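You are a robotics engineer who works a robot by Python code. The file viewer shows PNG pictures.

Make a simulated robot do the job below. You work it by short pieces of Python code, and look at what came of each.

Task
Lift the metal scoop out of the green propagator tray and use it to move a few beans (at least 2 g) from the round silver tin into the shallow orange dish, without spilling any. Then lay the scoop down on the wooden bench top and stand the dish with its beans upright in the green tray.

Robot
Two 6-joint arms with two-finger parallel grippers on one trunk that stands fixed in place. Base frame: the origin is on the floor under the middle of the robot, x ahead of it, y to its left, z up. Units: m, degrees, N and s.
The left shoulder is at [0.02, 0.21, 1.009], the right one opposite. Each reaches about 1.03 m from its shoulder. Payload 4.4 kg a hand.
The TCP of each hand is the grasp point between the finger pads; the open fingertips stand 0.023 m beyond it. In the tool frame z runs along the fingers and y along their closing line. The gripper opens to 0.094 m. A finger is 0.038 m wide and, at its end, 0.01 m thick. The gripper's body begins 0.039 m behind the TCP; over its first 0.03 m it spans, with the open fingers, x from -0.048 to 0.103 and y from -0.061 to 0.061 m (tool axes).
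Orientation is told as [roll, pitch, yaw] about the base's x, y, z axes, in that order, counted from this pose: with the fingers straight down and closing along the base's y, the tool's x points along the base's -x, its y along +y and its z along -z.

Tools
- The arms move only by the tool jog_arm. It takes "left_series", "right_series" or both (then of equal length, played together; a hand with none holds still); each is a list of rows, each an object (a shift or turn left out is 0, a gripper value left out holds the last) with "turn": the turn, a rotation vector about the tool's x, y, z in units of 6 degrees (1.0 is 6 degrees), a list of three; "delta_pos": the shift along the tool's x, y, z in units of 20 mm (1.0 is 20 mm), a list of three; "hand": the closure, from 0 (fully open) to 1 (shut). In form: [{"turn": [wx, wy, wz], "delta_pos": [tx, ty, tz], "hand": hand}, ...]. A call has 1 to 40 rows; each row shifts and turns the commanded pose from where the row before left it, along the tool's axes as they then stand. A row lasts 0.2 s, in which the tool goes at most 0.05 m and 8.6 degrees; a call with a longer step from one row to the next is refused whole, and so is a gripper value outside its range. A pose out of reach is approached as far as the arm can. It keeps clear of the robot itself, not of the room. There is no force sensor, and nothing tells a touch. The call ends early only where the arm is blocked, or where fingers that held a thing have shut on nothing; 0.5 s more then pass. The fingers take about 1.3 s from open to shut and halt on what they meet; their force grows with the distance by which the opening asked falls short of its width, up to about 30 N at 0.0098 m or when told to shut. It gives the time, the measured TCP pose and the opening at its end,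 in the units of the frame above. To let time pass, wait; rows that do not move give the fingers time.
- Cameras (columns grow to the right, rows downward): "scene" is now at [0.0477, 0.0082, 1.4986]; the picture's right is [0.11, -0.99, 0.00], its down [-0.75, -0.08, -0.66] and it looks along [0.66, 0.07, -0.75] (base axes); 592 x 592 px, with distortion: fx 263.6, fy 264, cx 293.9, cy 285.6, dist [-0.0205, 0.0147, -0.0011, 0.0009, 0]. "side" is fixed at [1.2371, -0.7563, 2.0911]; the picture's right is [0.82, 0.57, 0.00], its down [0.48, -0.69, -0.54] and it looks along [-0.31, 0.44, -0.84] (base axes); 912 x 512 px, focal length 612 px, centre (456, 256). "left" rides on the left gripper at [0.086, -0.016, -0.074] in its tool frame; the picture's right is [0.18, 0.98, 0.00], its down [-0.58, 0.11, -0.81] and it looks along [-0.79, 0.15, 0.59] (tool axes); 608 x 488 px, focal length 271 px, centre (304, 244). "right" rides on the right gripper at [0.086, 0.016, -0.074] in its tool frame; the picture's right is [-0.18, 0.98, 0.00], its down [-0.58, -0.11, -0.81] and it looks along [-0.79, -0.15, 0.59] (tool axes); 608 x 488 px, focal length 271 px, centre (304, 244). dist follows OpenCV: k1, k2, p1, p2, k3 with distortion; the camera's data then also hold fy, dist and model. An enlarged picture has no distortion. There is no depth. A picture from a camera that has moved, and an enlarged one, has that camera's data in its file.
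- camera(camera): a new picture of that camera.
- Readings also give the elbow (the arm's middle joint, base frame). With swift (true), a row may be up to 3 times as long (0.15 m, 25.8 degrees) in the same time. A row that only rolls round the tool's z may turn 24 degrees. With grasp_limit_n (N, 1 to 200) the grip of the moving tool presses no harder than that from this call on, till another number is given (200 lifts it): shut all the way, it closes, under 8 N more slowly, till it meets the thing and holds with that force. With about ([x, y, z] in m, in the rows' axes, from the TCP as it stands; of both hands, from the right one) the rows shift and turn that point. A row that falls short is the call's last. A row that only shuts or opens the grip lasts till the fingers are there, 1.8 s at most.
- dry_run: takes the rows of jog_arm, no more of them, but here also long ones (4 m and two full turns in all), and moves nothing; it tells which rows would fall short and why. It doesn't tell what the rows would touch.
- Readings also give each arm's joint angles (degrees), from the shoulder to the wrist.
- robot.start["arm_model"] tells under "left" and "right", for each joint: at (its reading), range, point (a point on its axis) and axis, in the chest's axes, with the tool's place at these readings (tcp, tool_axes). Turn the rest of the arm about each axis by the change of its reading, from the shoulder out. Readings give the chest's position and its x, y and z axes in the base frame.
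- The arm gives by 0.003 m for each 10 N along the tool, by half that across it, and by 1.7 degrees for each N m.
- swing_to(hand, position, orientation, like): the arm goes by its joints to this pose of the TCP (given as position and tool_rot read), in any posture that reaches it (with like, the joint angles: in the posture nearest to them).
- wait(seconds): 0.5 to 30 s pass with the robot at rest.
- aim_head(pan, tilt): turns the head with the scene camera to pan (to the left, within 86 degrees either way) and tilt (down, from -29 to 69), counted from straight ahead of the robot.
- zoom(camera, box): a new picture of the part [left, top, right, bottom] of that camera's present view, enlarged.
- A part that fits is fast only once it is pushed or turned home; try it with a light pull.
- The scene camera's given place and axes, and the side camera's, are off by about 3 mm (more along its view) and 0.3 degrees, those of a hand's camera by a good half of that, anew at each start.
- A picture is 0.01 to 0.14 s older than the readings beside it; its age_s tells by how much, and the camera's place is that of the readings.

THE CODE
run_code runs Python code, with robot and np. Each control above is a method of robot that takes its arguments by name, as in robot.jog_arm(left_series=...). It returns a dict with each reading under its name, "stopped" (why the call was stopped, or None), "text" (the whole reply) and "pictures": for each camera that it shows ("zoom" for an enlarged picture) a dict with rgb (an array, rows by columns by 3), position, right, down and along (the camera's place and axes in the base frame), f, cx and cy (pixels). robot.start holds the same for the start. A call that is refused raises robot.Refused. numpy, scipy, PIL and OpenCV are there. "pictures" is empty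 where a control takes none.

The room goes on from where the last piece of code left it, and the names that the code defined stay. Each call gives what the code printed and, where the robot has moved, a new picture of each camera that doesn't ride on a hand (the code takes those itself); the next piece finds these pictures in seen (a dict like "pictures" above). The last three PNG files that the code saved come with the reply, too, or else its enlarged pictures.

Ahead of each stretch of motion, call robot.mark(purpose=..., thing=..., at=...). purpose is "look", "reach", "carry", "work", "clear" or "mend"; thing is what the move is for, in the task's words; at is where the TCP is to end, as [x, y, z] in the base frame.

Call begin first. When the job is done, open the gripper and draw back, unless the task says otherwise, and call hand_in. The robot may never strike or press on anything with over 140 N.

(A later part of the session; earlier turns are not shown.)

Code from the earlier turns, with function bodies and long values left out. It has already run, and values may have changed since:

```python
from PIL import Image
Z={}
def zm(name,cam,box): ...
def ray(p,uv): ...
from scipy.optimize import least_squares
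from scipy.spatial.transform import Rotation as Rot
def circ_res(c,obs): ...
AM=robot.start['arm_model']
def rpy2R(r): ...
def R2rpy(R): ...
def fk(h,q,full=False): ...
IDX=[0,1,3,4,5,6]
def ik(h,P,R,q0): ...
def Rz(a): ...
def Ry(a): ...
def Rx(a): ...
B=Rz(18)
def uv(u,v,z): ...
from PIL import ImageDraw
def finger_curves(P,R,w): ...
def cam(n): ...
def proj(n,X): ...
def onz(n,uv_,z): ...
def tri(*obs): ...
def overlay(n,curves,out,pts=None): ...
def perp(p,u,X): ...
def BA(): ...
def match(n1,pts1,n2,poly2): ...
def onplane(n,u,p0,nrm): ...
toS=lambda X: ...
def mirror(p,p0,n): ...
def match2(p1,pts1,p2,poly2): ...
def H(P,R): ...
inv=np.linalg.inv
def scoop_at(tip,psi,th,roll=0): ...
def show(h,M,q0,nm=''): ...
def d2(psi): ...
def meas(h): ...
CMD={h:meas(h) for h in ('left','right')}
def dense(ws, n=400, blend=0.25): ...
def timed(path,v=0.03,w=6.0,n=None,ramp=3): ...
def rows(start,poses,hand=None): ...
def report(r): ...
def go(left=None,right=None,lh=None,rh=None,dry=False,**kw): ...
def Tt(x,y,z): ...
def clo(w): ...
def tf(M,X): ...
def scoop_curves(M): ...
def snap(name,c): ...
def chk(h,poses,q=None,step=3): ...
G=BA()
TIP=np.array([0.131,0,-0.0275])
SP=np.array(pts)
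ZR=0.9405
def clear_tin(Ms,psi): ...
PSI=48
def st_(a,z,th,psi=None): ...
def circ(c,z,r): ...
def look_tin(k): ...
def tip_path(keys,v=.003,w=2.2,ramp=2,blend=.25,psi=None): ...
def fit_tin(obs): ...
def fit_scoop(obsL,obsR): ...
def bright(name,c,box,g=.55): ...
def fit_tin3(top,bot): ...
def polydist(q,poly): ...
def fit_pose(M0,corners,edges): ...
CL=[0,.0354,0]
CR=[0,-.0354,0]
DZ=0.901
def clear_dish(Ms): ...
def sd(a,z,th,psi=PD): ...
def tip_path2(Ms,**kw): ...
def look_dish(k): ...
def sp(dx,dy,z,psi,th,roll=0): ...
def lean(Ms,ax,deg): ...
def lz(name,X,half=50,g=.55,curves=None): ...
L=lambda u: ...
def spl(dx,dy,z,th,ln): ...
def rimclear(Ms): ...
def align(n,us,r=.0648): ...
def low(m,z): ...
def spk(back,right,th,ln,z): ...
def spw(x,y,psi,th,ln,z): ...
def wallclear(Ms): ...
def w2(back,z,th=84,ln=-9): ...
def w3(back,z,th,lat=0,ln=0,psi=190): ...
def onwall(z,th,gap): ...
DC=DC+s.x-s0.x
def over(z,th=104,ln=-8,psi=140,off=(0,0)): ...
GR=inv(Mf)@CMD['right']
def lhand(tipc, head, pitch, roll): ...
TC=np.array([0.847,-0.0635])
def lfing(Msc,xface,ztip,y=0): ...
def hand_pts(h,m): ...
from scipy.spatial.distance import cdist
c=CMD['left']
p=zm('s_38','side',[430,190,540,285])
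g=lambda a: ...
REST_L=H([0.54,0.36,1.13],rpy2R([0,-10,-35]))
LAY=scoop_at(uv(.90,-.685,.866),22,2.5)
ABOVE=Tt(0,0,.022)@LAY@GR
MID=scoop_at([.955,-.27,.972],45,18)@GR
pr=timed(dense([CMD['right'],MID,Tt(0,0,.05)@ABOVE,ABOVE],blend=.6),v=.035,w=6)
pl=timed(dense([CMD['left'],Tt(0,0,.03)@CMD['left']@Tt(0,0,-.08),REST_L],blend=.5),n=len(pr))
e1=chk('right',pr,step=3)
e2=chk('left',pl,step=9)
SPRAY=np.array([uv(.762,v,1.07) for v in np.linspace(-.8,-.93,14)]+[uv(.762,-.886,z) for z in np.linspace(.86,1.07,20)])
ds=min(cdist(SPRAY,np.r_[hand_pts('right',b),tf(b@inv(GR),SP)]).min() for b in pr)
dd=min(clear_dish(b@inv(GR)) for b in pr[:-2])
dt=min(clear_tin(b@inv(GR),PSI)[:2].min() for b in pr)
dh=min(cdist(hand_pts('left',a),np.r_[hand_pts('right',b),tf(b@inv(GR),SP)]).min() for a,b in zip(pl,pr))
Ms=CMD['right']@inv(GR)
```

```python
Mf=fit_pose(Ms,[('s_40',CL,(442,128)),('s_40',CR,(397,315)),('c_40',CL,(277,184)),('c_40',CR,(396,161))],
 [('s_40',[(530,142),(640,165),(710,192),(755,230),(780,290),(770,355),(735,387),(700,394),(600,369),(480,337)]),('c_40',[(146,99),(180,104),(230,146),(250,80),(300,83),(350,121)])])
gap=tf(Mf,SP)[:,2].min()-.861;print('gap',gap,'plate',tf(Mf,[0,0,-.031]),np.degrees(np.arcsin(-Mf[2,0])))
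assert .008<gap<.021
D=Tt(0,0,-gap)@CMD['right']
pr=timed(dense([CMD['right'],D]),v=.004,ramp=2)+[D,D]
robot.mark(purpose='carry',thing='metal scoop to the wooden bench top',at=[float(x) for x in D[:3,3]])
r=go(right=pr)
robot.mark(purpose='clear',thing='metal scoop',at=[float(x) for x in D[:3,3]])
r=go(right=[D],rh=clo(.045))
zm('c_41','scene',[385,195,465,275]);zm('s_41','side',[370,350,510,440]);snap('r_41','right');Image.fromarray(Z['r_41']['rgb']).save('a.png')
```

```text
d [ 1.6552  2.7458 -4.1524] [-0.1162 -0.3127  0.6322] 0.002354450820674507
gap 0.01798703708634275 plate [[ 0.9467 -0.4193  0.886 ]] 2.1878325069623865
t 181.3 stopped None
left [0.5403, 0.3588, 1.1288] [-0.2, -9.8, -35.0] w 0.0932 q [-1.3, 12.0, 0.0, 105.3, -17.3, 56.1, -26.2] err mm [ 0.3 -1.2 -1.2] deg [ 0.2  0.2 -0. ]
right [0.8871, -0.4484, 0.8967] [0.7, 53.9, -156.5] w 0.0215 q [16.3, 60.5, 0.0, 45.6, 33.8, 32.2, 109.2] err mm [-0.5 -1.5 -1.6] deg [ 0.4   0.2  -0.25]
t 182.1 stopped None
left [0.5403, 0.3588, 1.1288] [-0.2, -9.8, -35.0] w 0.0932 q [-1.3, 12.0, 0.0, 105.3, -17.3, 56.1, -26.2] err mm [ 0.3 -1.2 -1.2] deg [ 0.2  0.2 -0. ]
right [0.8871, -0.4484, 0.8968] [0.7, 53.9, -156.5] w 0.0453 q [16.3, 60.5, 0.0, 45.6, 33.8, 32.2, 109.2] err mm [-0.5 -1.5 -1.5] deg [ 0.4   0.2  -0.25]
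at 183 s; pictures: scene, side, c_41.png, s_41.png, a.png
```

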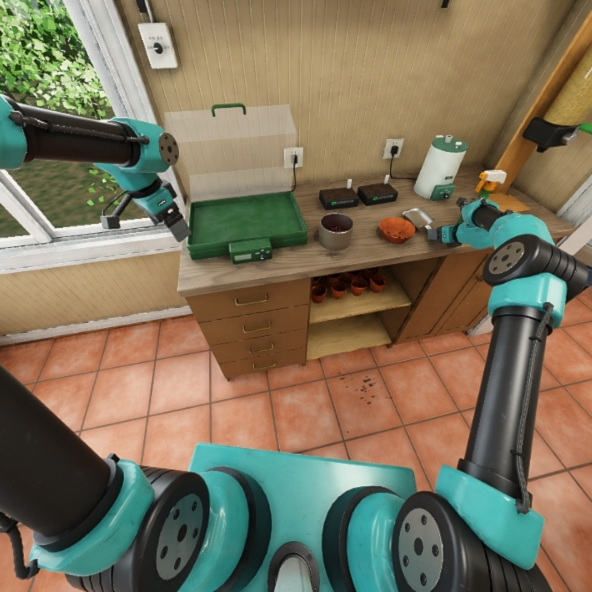

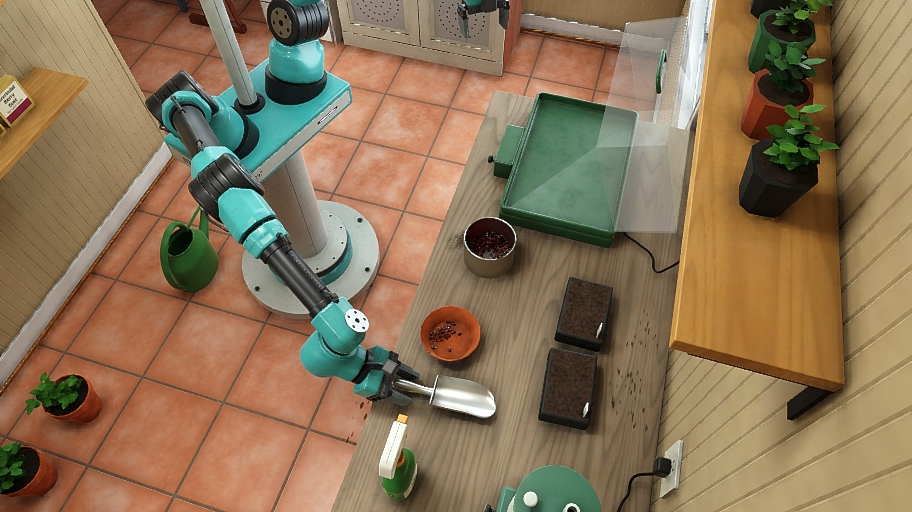

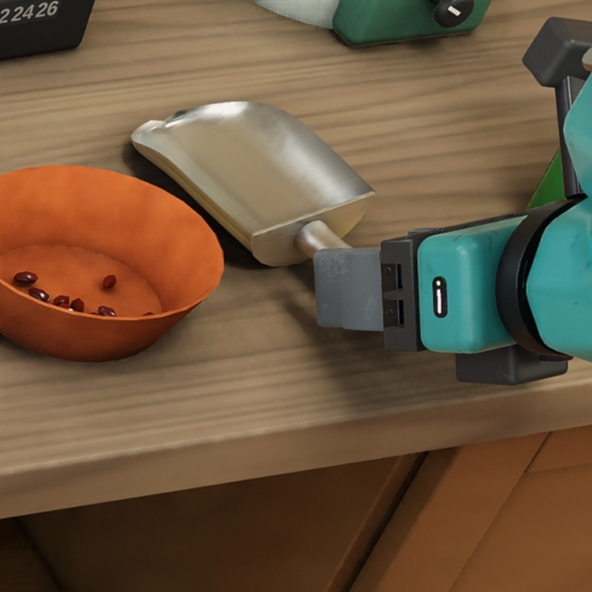

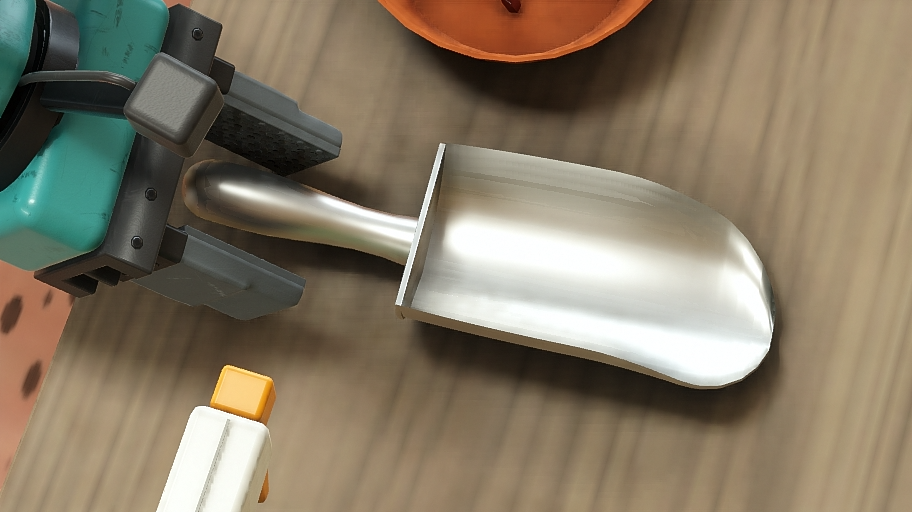

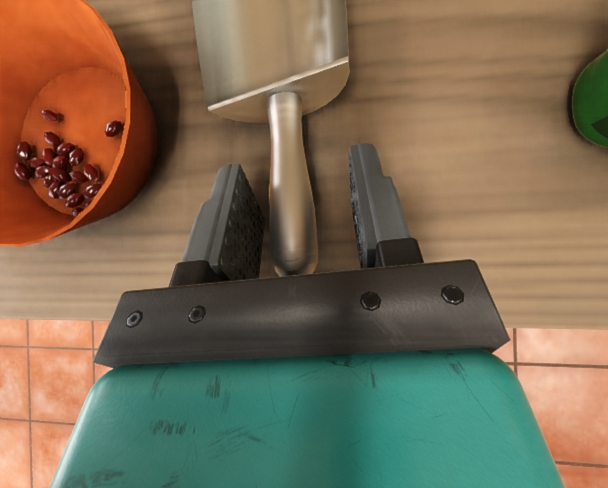

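```python
def rimgrasp(c,zr,az,sl=25.5):
    o=np.r_[d2(az),0];s,cs_=np.sin(np.radians(sl)),np.cos(np.radians(sl))
    z=-(o*s+np.array([0,0,cs_]));x=np.r_[d2(az-90),0];y=np.cross(z,x)
    return H(np.r_[c,zr]+o*.0622+z*.001,np.stack([x,y,z],1))
AZ=232
GD=rimgrasp(DC,DZ,AZ);PRE=GD@Tt(0,0,-.05)
c=CMD['right']
pr=timed(dense([c,Tt(*uv(-.02,0,.055))@c,PRE@Tt(0,0,-.02),PRE],blend=.45),v=.02,w=6.5)
e=chk('right',pr,step=3)
FP=np.array([(x,y,z) for x in (-.019,0,.019) for y in (-.033,-.0225,.0225,.033) for z in (.023,0,-.02)])
SC=tf(Tt(0,0,-gap-.003)@Mf,SP)
d1=[cdist(tf(m,FP),SC).min() for m in pr];d2_=[cdist(tf(m,FP),circ(DC,DZ,.065)).min() for m in pr];ds=min(cdist(SPRAY,hand_pts('right',b)).min() for b in pr)
print(np.round(d1,3),np.round(d2_,3),ds)
assert e<1e-3 and min(d1)>.006 and min(d2_)>.015 and ds>.05
robot.mark(purpose='reach',thing='shallow orange dish',at=[float(x) for x in GD[:3,3]])
r=go(right=pr,rh=[None]*8+[clo(.028)]*(len(pr)-8));m=meas('right')
cs=[circ(DC,DZ,.065)]+finger_curves(m[:3,3],m[:3,:3],.028)
snap('r_42','right');overlay('r_42',cs,'a.png')
zm('s_42','side',[380,280,505,380]);overlay('s_42',cs,'s_42.png')
zm('c_42','scene',[365,190,445,270]);overlay('c_42',cs,'c_42.png')
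```

```text
0 [ 0.887 -0.447  0.901] [ 16.  60.   0.  46.  33.  32. 110.] 0.0
3 [ 0.872 -0.452  0.944] [ 16.  55.   0.  50.  32.  32. 111.] 0.0
6 [ 0.865 -0.44   0.955] [15. 55.  0. 49. 31. 39. 97.] 0.0
9 [ 0.861 -0.426  0.956] [15. 56.  0. 46. 28. 47. 82.] 0.0
12 [ 0.856 -0.411  0.958] [13. 57.  0. 43. 23. 54. 69.] 0.0
15 [ 0.852 -0.397  0.96 ] [12. 58.  0. 41. 18. 59. 56.] 0.0
18 [ 0.848 -0.383  0.961] [10. 59.  0. 40. 11. 63. 44.] 0.0
21 [ 0.844 -0.369  0.963] [ 7. 58.  0. 42.  4. 64. 31.] 0.0
24 [ 0.848 -0.358  0.945] [ 7. 60.  0. 42.  3. 63. 28.] 0.0
max joint step 5.527505743249449
[0.009 0.009 0.01  0.019 0.027 0.027 0.028 0.03  0.031 0.033 0.036 0.039
 0.042 0.044 0.046 0.048 0.051 0.052 0.053 0.055 0.057 0.059 0.06  0.06
 0.059] [0.048 0.05  0.057 0.066 0.069 0.066 0.064 0.061 0.059 0.056 0.054 0.053
 0.052 0.052 0.051 0.051 0.05  0.05  0.05  0.05  0.05  0.05  0.043 0.034
 0.032] 0.08462024878875903
t 187.8 stopped None
left [0.5403, 0.3587, 1.1288] [-0.2, -9.8, -35.0] w 0.0932 q [-1.3, 12.0, 0.0, 105.3, -17.3, 56.1, -26.2] err mm [ 0.3 -1.3 -1.2] deg [ 0.2  0.2 -0. ]
right [0.8461, -0.3565, 0.9423] [25.9, -0.1, -37.7] w 0.0284 q [6.7, 59.4, 0.0, 43.1, 3.0, 62.2, 27.1] err mm [-2.   1.7 -2.9] deg [-0.4   0.04 -0.31]
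at 188 s; pictures: scene, side, a.png, s_42.png, c_42.png
```

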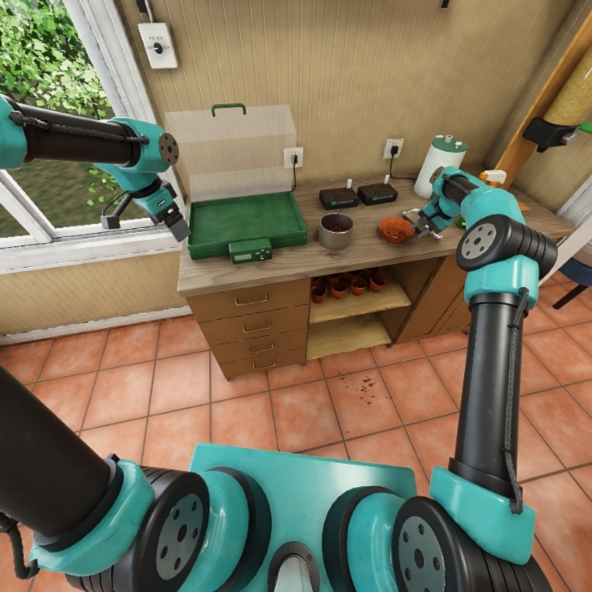

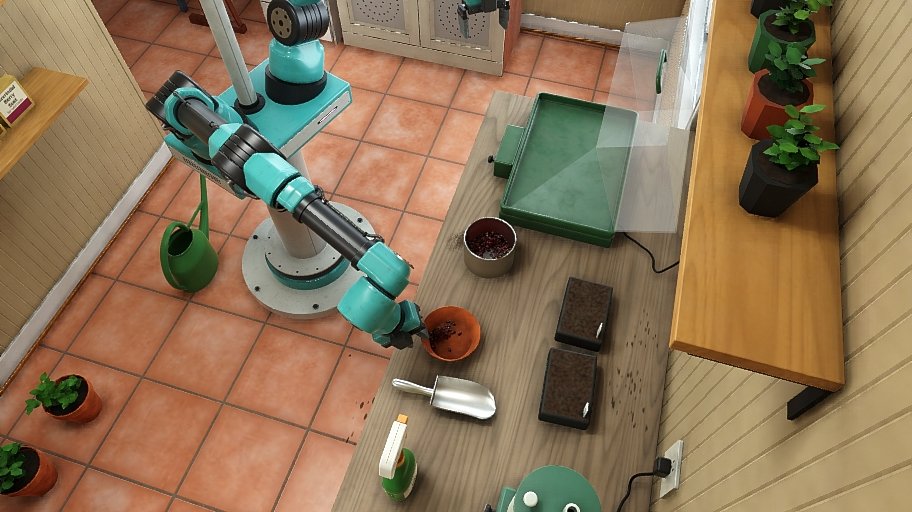

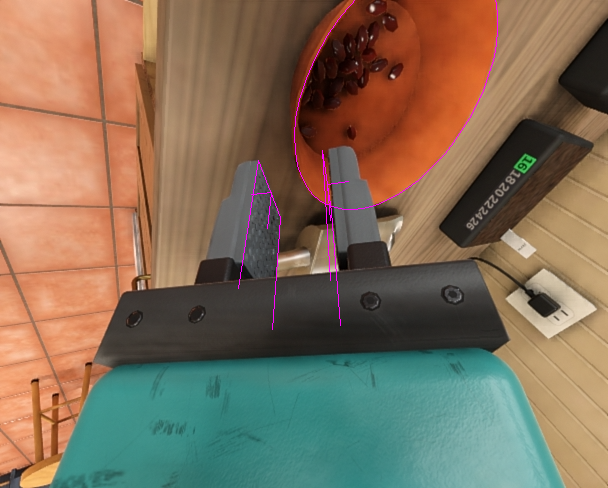

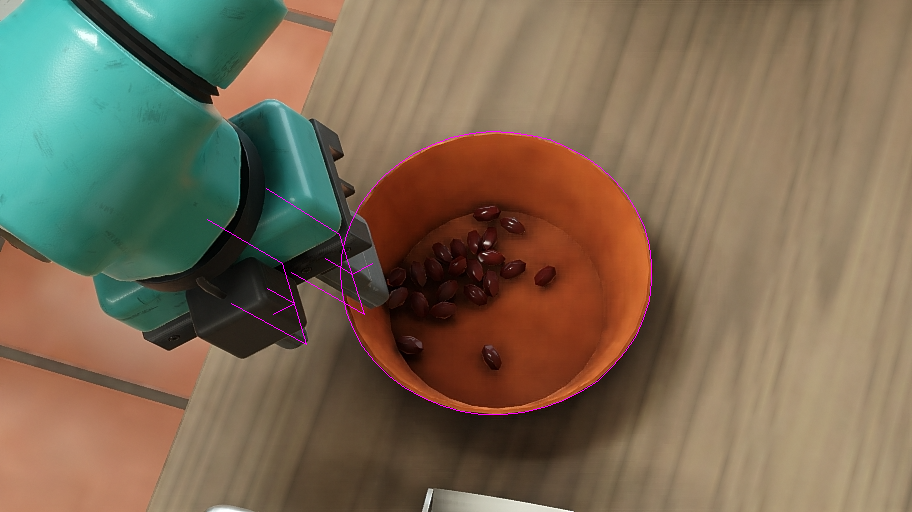

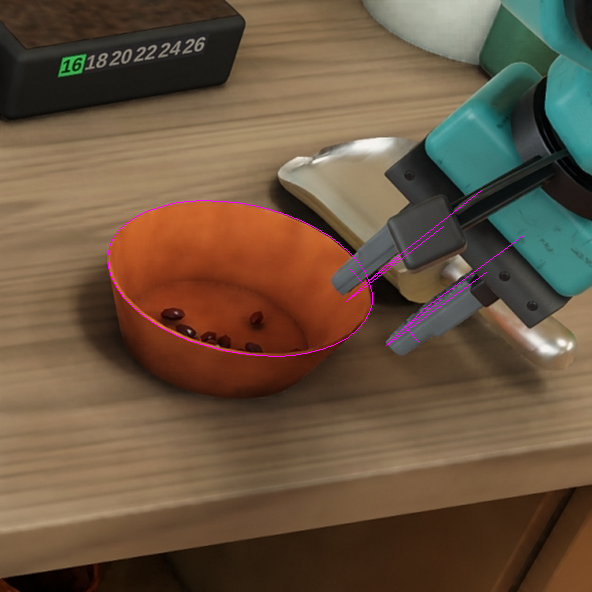

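```python
CMD['right']=meas('right')
GD=rimgrasp(DC,DZ,AZ)@Tt(0,0,-.002)
pr=timed(dense([CMD['right'],GD]),v=.012,ramp=2)+[GD,GD]
robot.mark(purpose='reach',thing='shallow orange dish',at=[float(x) for x in GD[:3,3]])
r=go(right=pr,rh=[None]*(len(pr)-1)+[1],grasp_limit_n=15);m=meas('right')
cs=[circ(DC,DZ,.065)]
snap('r_43','right');overlay('r_43',cs,'a.png')
zm('s_43','side',[380,280,505,380]);overlay('s_43',cs,'s_43.png')
zm('c_43','scene',[365,190,445,270]);overlay('c_43',cs,'c_43.png')
```

```text
t 191.1 stopped None
left [0.5403, 0.3588, 1.1288] [-0.2, -9.8, -35.0] w 0.0932 q [-1.3, 12.0, 0.0, 105.3, -17.3, 56.1, -26.2] err mm [ 0.3 -1.2 -1.2] deg [ 0.2  0.2 -0. ]
right [0.8626, -0.3428, 0.903] [25.0, 0.1, -37.9] w 0.0066 q [6.5, 64.7, 0.0, 38.2, 2.0, 62.3, 28.2] err mm [ 1.8 -0.9  1.1] deg [ 0.5   0.13 -0.05]
at 191 s; pictures: scene, side, a.png, s_43.png, c_43.png
```

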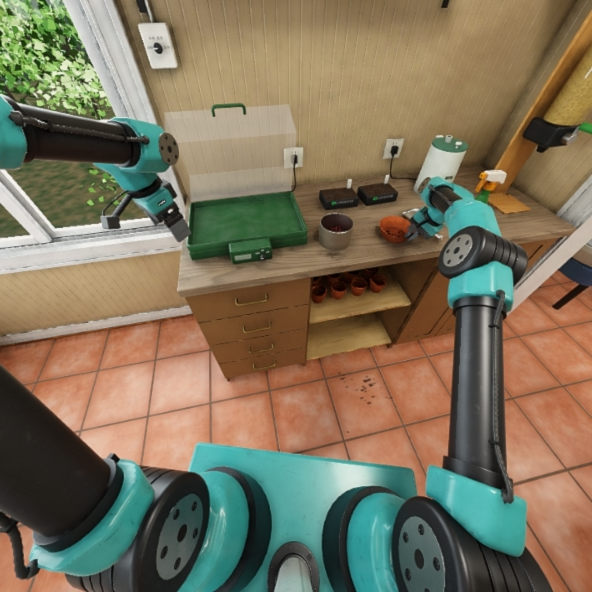

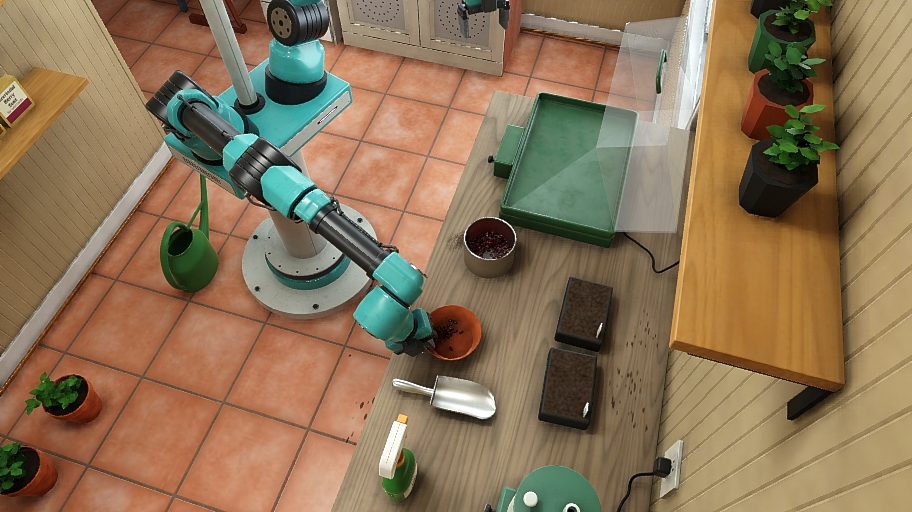

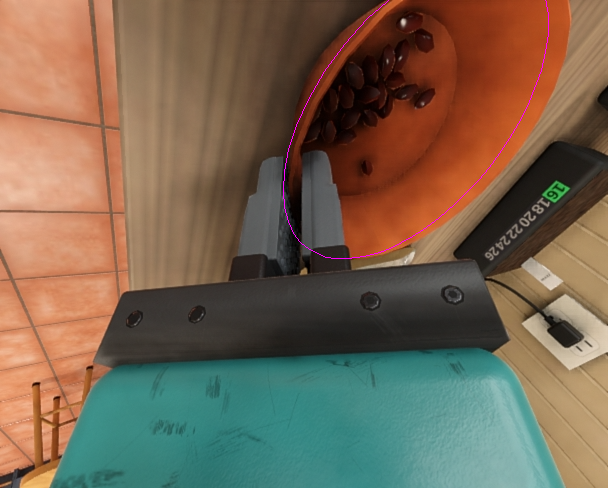

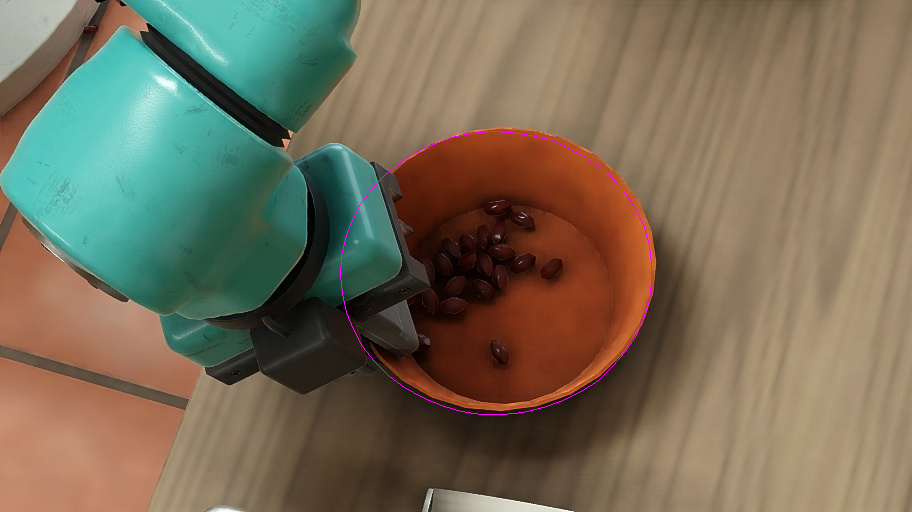

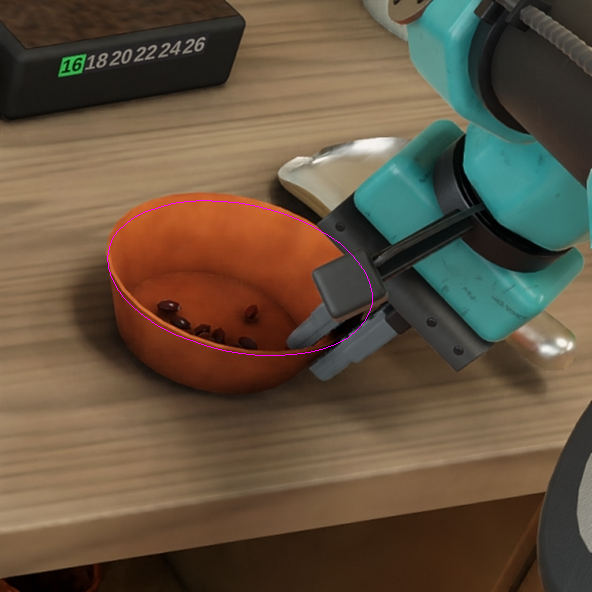

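```python
Xf=onz('s_43',(91,28),.004);print(Xf,proj('s_0',Xf))
u=proj('s_0',Xf)[0];zm('s_44','side',[int(u[0]-45),int(u[1]-30),int(u[0]+45),int(u[1]+30)])
tiles=[];names=[]
for n in Z:
    if n[0]=='s' and n!='s_44':
        q=proj(n,Xf)[0];h,w=Z[n]['rgb'].shape[:2]
        if 3<q[0]<w-3 and 3<q[1]<h-3:
            s=Z[n]['f']/612*12;t=Image.fromarray(Z[n]['rgb']).crop((int(q[0]-s),int(q[1]-s),int(q[0]+s),int(q[1]+s))).resize((150,150),Image.LANCZOS);ImageDraw.Draw(t).text((2,2),n,fill=(255,255,0));tiles.append(t)
W=Image.new('RGB',(900,150*((len(tiles)+5)//6)))
for i,t in enumerate(tiles):W.paste(t,(150*(i%6),150*(i//6)))
W.save('a.png')
```

```text
[0.2721 0.0457 0.004 ] [[371.2555 285.4651]]
at 191 s; pictures: s_44.png, a.png
```

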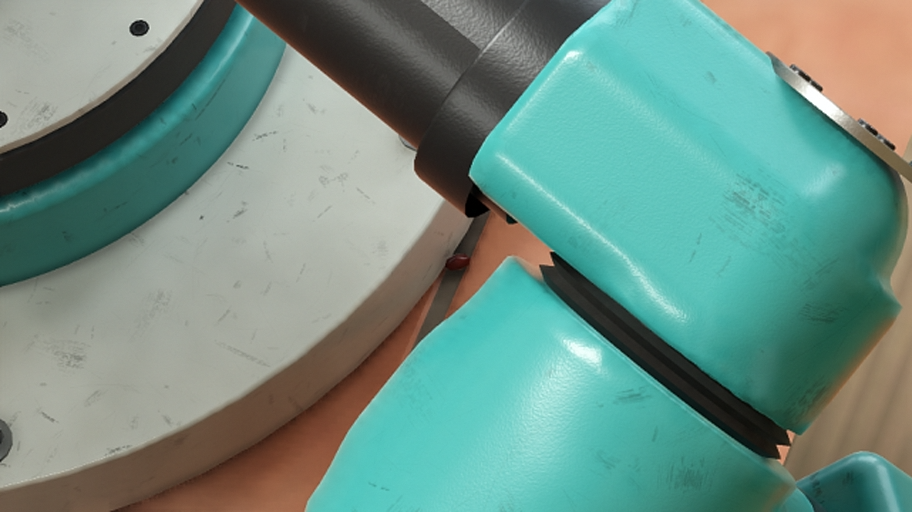

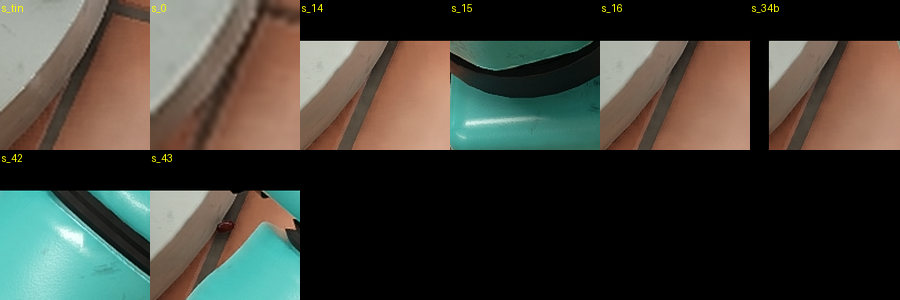

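```python
best=9
for h in ('left','right'):
    rg=np.array(AM[h]['range'])[IDX]
    for seed in range(12):
        x0=np.random.RandomState(seed).uniform(rg[:,0],rg[:,1])
        def f(x):
            q=np.zeros(7);q[IDX]=x;p,T=fk(h,q);return p+T[:,2]*.023-Xf
        best=min(best,np.linalg.norm(least_squares(f,x0,bounds=(rg[:,0],rg[:,1]),x_scale=50).fun))
print('closest fingertip to the floor bean',best)
def fit_dish(obs,c0):
    def f(x):
        n=np.array([x[3],x[4],1.]);n/=np.linalg.norm(n)
        return [np.linalg.norm(onplane(nm,u,x[:3],n)-x[:3])-.0648 for nm,us in obs for u in us]
    s=least_squares(f,[*c0,0,0]);print('rim centre',s.x[:3],'tilt',np.degrees(s.x[3:]),np.abs(s.fun).max())
    return H(s.x[:3],Rot.from_rotvec([-s.x[4],s.x[3],0]).as_matrix())
WD=fit_dish([('s_43',[(410,157),(450,136),(500,128),(555,134),(600,157),(635,195),(655,255),(648,310),(620,360),(570,398),(500,410),(440,400),(400,376)]),
 ('c_43',[(108,255),(112,228),(135,205),(185,193),(240,198),(290,214),(320,233),(120,288),(160,325),(210,346),(260,355),(310,352)])],[*DC,DZ])
GDs=inv(WD)@CMD['right']
PLACE=H(uv(.893,-.105,.904+.040),Rz(-14))
ws=[WD,H(WD[:3,3]+[-.005,.005,.105],np.eye(3)),Tt(0,0,.062)@PLACE,Tt(0,0,.015)@PLACE]
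pr=[m@GDs for m in timed(dense(ws,blend=.6),v=.022,w=4,ramp=4)]
e=chk('right',pr,step=4)
DP=np.r_[circ([0,0],0,.066),circ([0,0],-.02,.057),circ([0,0],-.04,.048),circ([0,0],-.04,.025)]
TR=np.array([uv(.788,v,.927) for v in np.linspace(-.215,.2,80)]+[uv(u,-.213,.927) for u in np.linspace(.788,1.06,50)])
LID=np.array([uv(.9645,v,1.181) for v in np.linspace(-.211,.2,40)]+[uv(1.06-.0955*t,-.211,.928+.253*t) for t in np.linspace(0,1,30)])
allp=[np.r_[tf(m@inv(GDs),DP),hand_pts('right',m),tf(m,FP)] for m in pr]
print(len(pr),[min(cdist(p,o).min() for p in allp) for o in (circ(TC,ZR,.06),TR,LID,hand_pts('left',CMD['left']))])
```

```text
closest fingertip to the floor bean 0.16762245119300137
rim centre [ 0.9006 -0.2903  0.9024] tilt [-2.0199 -3.0132] 0.0010251412033440988
0 [ 0.861 -0.342  0.905] [ 6. 64.  0. 40.  2. 61. 28.] 0.0
4 [ 0.858 -0.338  0.969] [ 4. 61.  0. 37. -0. 67. 31.] 0.0
8 [ 0.852 -0.274  1.011] [-1. 57.  0. 43. -4. 66. 40.] 0.0
12 [ 0.848 -0.186  1.011] [-8. 56.  0. 51. -6. 59. 50.] 0.0
16 [ 0.843 -0.098  1.01 ] [-14.  58.   0.  53.  -9.  55.  60.] 0.0
20 [ 0.838 -0.01   1.01 ] [-20.  61.   0.  51. -12.  54.  71.] 0.0
24 [0.834 0.078 1.01 ] [-25.  67.   0.  44. -15.  57.  79.] 0.0
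28 [0.831 0.134 0.973] [-28.  73.   0.  40. -16.  56.  85.] 0.0
30 [0.831 0.136 0.963] [-28.  73.   0.  40. -16.  55.  85.] 0.0
max joint step 2.954213286254678
31 [np.float64(0.025944676707956874), np.float64(0.017108667163324074), np.float64(0.09057340511836956), np.float64(0.23522690303099733)]
at 191 s; pictures: none, as the robot has not moved
```

```python
robot.mark(purpose='carry',thing='shallow orange dish to the green tray',at=[float(x) for x in (PLACE@GDs)[:3,3]])
r=go(right=pr);Md=CMD['right']@inv(GDs)
cs=[tf(Md,circ([0,0],0,.065))]
snap('l_45','left');overlay('l_45',cs,'a.png')
zm('s_45','side',[480,115,620,225]);overlay('s_45',cs,'s_45.png')
zm('c_45','scene',[235,175,315,255]);overlay('c_45',cs,'c_45.png')
```

```text
t 197.6 stopped None
left [0.5399, 0.3597, 1.1287] [-0.2, -9.8, -35.0] w 0.0932 q [-1.2, 12.0, 0.0, 105.3, -17.3, 56.1, -26.3] err mm [-0.1 -0.3 -1.3] deg [ 0.2  0.2 -0. ]
right [0.8324, 0.1359, 0.9641] [21.9, -0.3, -51.8] w 0.0066 q [-27.9, 73.3, 0.0, 39.5, -16.1, 55.8, 84.4] err mm [1.7 0.2 1.4] deg [-0.02  0.04 -0.19]
at 198 s; pictures: scene, side, a.png, s_45.png, c_45.png
```

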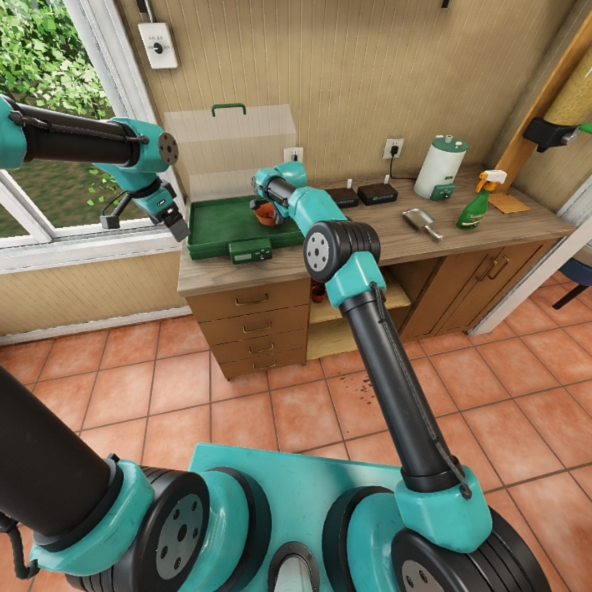

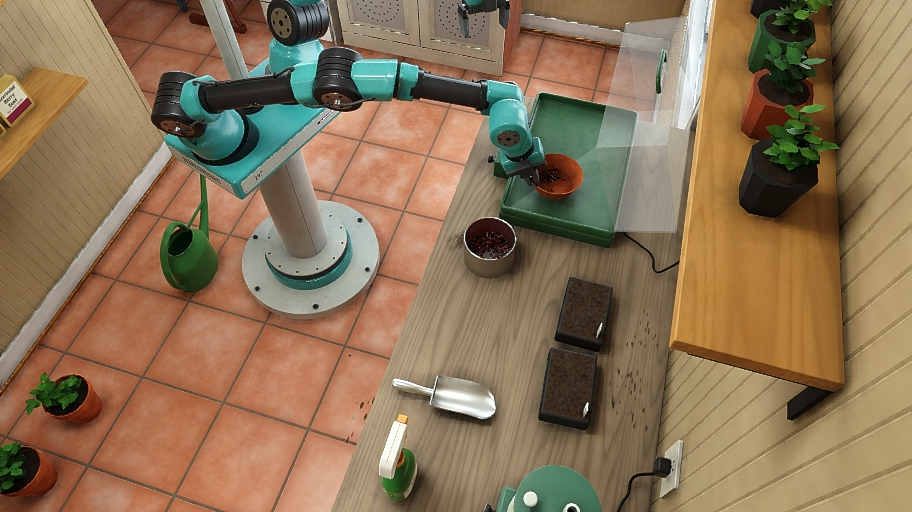

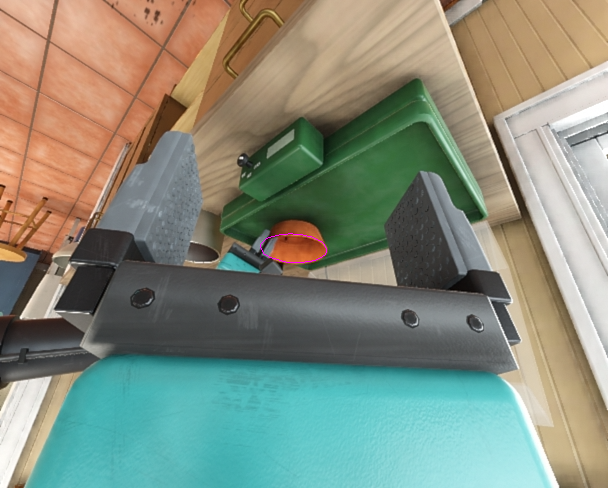

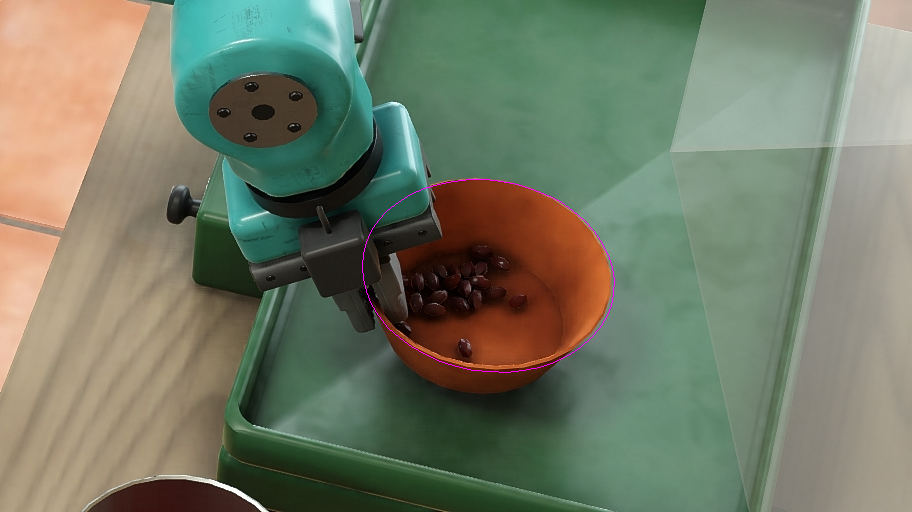

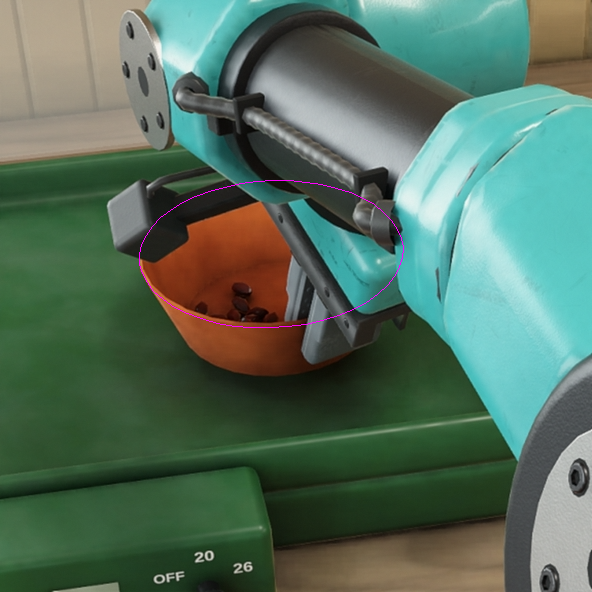

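```python
a=tri(('s_41',(441,144)),('c_41',(252,235)))[0];b=tri(('s_41',(396,304)),('c_41',(374,192)))[0]
zf=(G['backL'][2]+G['backR'][2])/2-((a[2]+b[2])/2-.861);print(a,b,'tray floor',zf)
Wn=fit_dish([('s_45',[(435,185),(480,178),(530,185),(575,210),(605,250),(613,285),(600,328),(560,358),(505,370),(450,363),(405,340)]),('c_45',[(141,263),(155,288),(185,309),(230,323),(280,326)])],Md[:3,3])
dz=Wn[2,3]-.040-zf;print(dz);assert .008<dz<.024
D=Tt(0,0,-dz-.0005)@CMD['right']
r=go(right=timed(dense([CMD['right'],D]),v=.004,ramp=2)+[D])
zm('c_46','scene',[245,195,295,245])
robot.mark(purpose='clear',thing='shallow orange dish',at=[float(x) for x in D[:3,3]])
r=go(right=[D],rh=clo(.026))
zm('c_47','scene',[245,195,295,245]);zm('s_47','side',[480,115,620,225])
```

```text
[ 0.9299 -0.3827  0.8878] [ 0.9551 -0.4446  0.9015] tray floor 0.9048813687914298
rim centre [0.8818 0.1757 0.9606] tilt [-0.4292 -0.4206] 0.001065278281148982
0.015767663086749595
t 200.1 stopped None
left [0.5399, 0.3597, 1.1287] [-0.2, -9.8, -35.0] w 0.0932 q [-1.2, 12.0, 0.0, 105.3, -17.3, 56.1, -26.3] err mm [-0.1 -0.3 -1.3] deg [ 0.2  0.2 -0. ]
right [0.8329, 0.1347, 0.9481] [22.0, -0.1, -51.7] w 0.0066 q [-27.6, 73.7, 0.0, 40.7, -16.2, 53.9, 84.5] err mm [ 2.2 -1.   1.7] deg [-0.12  0.26 -0.21]
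t 200.6 stopped None
left [0.5399, 0.3596, 1.1287] [-0.2, -9.8, -35.0] w 0.0932 q [-1.2, 12.0, 0.0, 105.3, -17.3, 56.1, -26.3] err mm [-0.1 -0.4 -1.3] deg [ 0.2  0.2 -0. ]
right [0.8328, 0.1341, 0.9467] [22.0, -0.2, -52.1] w 0.0266 q [-27.6, 73.8, 0.0, 41.0, -16.6, 53.7, 85.1] err mm [ 2.1 -1.6  0.3] deg [-0.12  0.02  0.12]
at 201 s; pictures: scene, side, c_46.png, c_47.png, s_47.png
```

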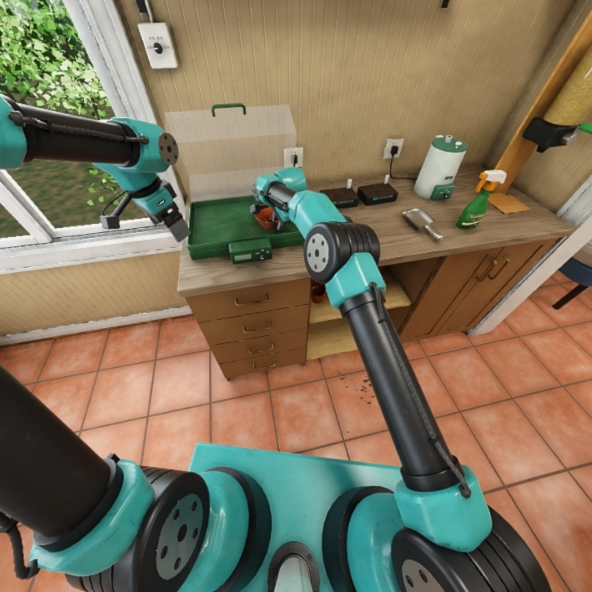

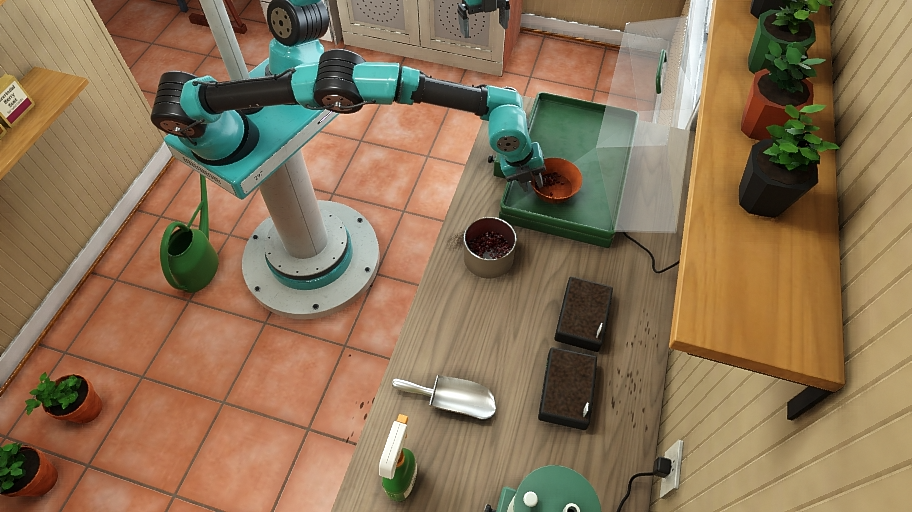

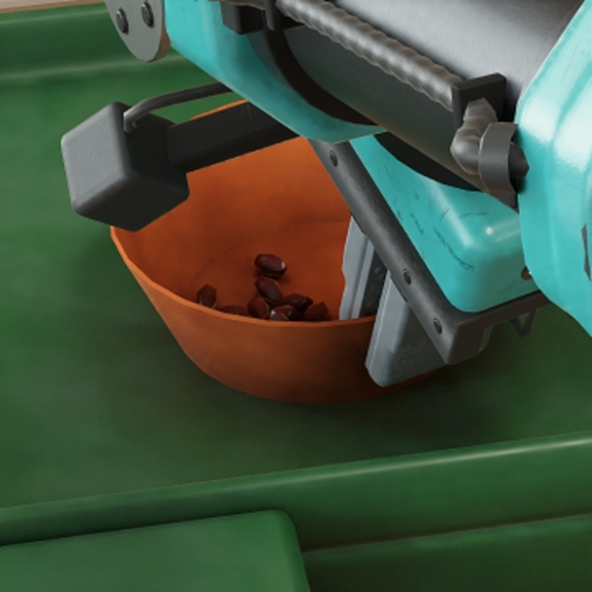

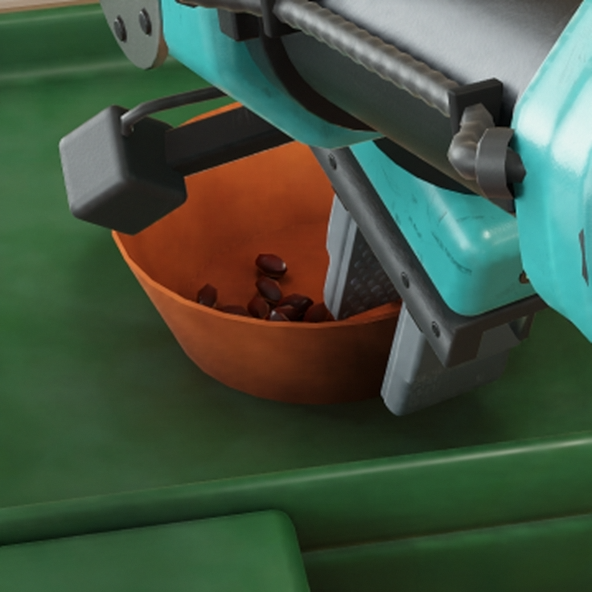

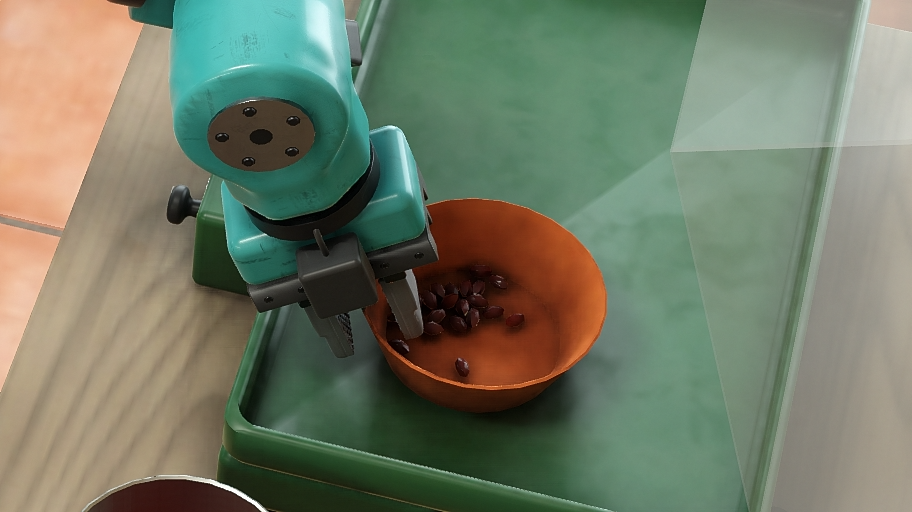

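```python
c=CMD['right'];REST_R=H([0.55,-0.22,1.12],rpy2R([0,0,-10]))
pr=timed(dense([c,c@Tt(0,0,-.075),REST_R],blend=.3),v=.03,w=6);e=chk('right',pr,step=6);assert e<1e-3
robot.mark(purpose='clear',thing='shallow orange dish',at=[float(x) for x in REST_R[:3,3]])
r=go(right=pr,rh=[None]*6+[0]*(len(pr)-6))
bright('s_48','side',[440,130,640,300],.75)
bright('s_49','side',[340,250,660,450],.8)
bright('c_48','scene',[215,165,375,325],.8)
```

```text
0 [0.829 0.135 0.951] [-28.  73.   0.  42. -17.  53.  85.] 0.0
6 [0.753 0.045 1.039] [-27.  52.   0.  69. -17.  52.  77.] 0.0
12 [ 0.647 -0.093  1.081] [-22.  34.   0.  92. -18.  56.  57.] 0.0
18 [ 0.553 -0.216  1.119] [-17.  19.   0. 105. -21.  63.  38.] 0.0
19 [ 0.55 -0.22  1.12] [-17.  19.   0. 106. -22.  63.  38.] 0.0
max joint step 6.350572822953481
t 205.1 stopped None
left [0.5398, 0.3596, 1.1287] [-0.2, -9.8, -35.0] w 0.0932 q [-1.2, 12.0, 0.0, 105.3, -17.3, 56.1, -26.3] err mm [-0.2 -0.4 -1.3] deg [ 0.2  0.2 -0. ]
right [0.553, -0.2189, 1.1207] [0.2, 0.0, -10.0] w 0.0939 q [-16.6, 19.2, 0.0, 105.0, -21.4, 63.3, 37.7] err mm [3.  1.1 0.7] deg [-0.2  0.  -0. ]
at 205 s; pictures: scene, side, s_48.png, s_49.png, c_48.png
```

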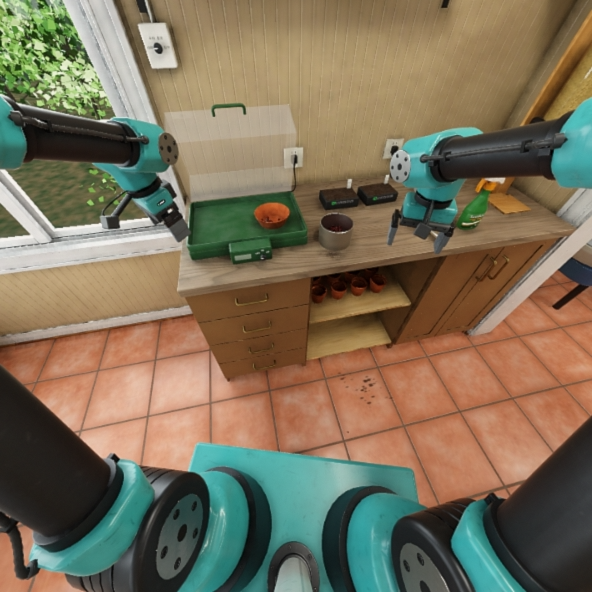

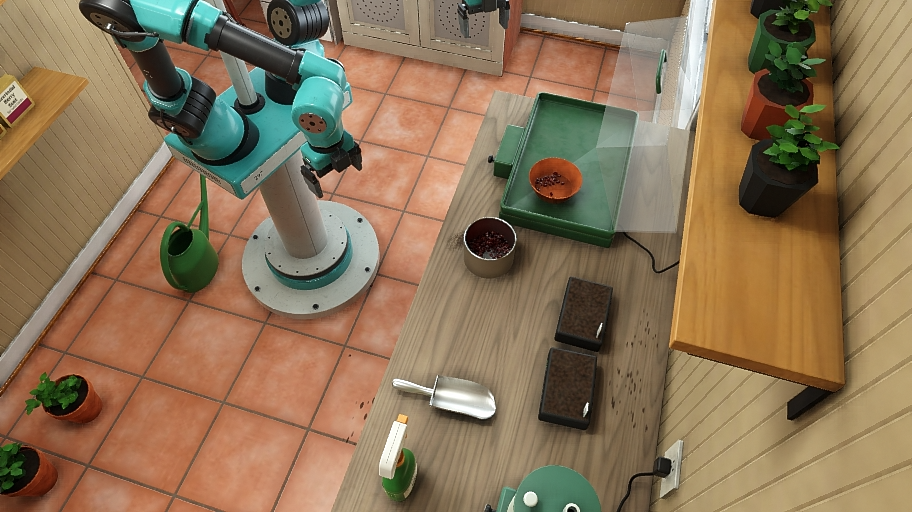

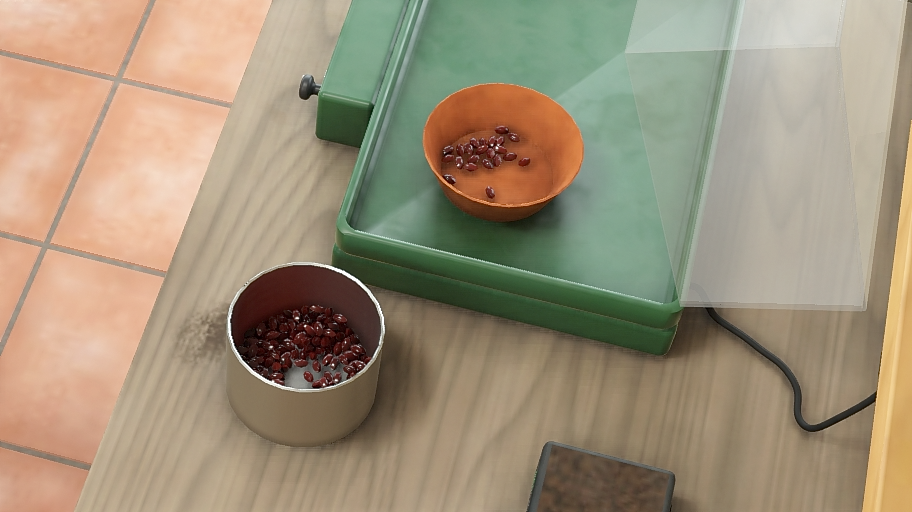

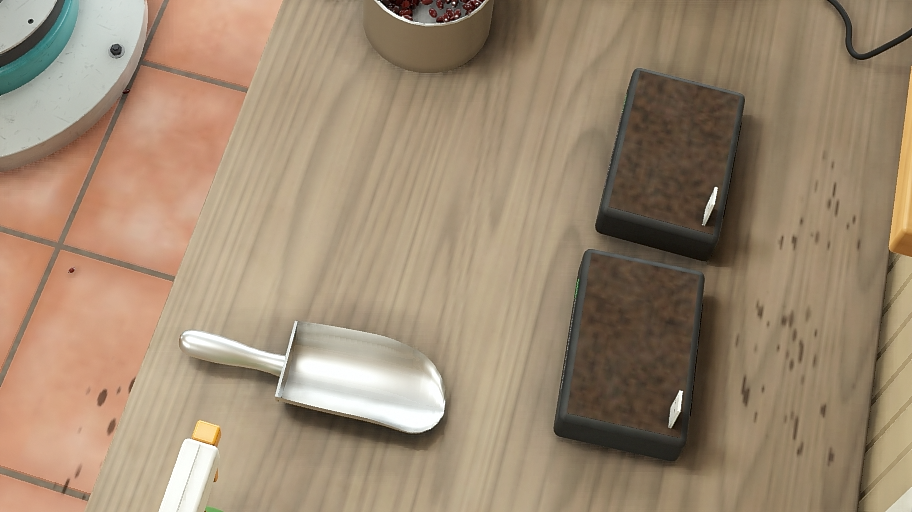

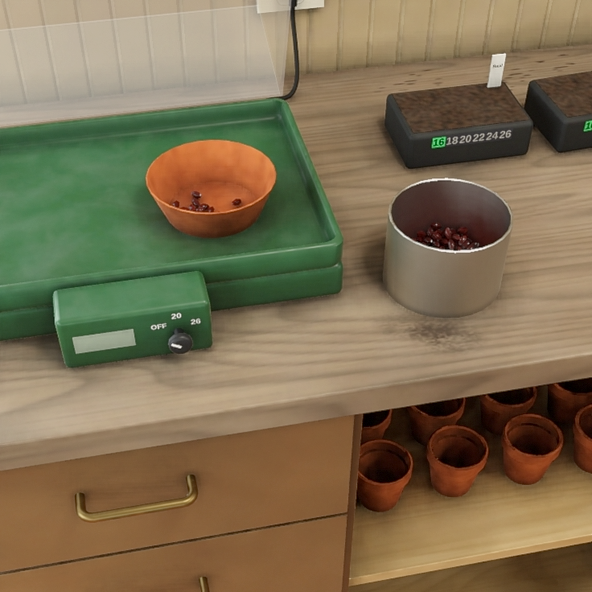

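```python
X2=onz('s_49',(72,270),.004);print(X2)
tiles=[]
for n in Z:
    if n[0]=='s':
        q=proj(n,X2)[0];h,w=Z[n]['rgb'].shape[:2]
        if 3<q[0]<w-3 and 3<q[1]<h-3:
            s=Z[n]['f']/612*12;t=Image.fromarray(Z[n]['rgb']).crop((int(q[0]-s),int(q[1]-s),int(q[0]+s),int(q[1]+s))).resize((150,150),Image.LANCZOS);ImageDraw.Draw(t).text((2,2),n,fill=(255,255,0));tiles.append(t)
W=Image.new('RGB',(900,150*((len(tiles)+5)//6)))
for i,t in enumerate(tiles):W.paste(t,(150*(i%6),150*(i//6)))
W.save('a.png')
g=lambda c,b:robot.zoom(camera=c,box=b)['pictures']['zoom']['rgb']
Image.fromarray(np.concatenate([g('side',[150,100,490,300]),g('side',[90,290,430,500])],0)).save('b.png')
Image.fromarray(np.concatenate([g('scene',[170,300,340,470]),g('scene',[310,290,490,470])],1)).save('c.png')
```

```text
[ 0.3969 -0.2291  0.004 ]
at 205 s; pictures: a.png, b.png, c.png
```

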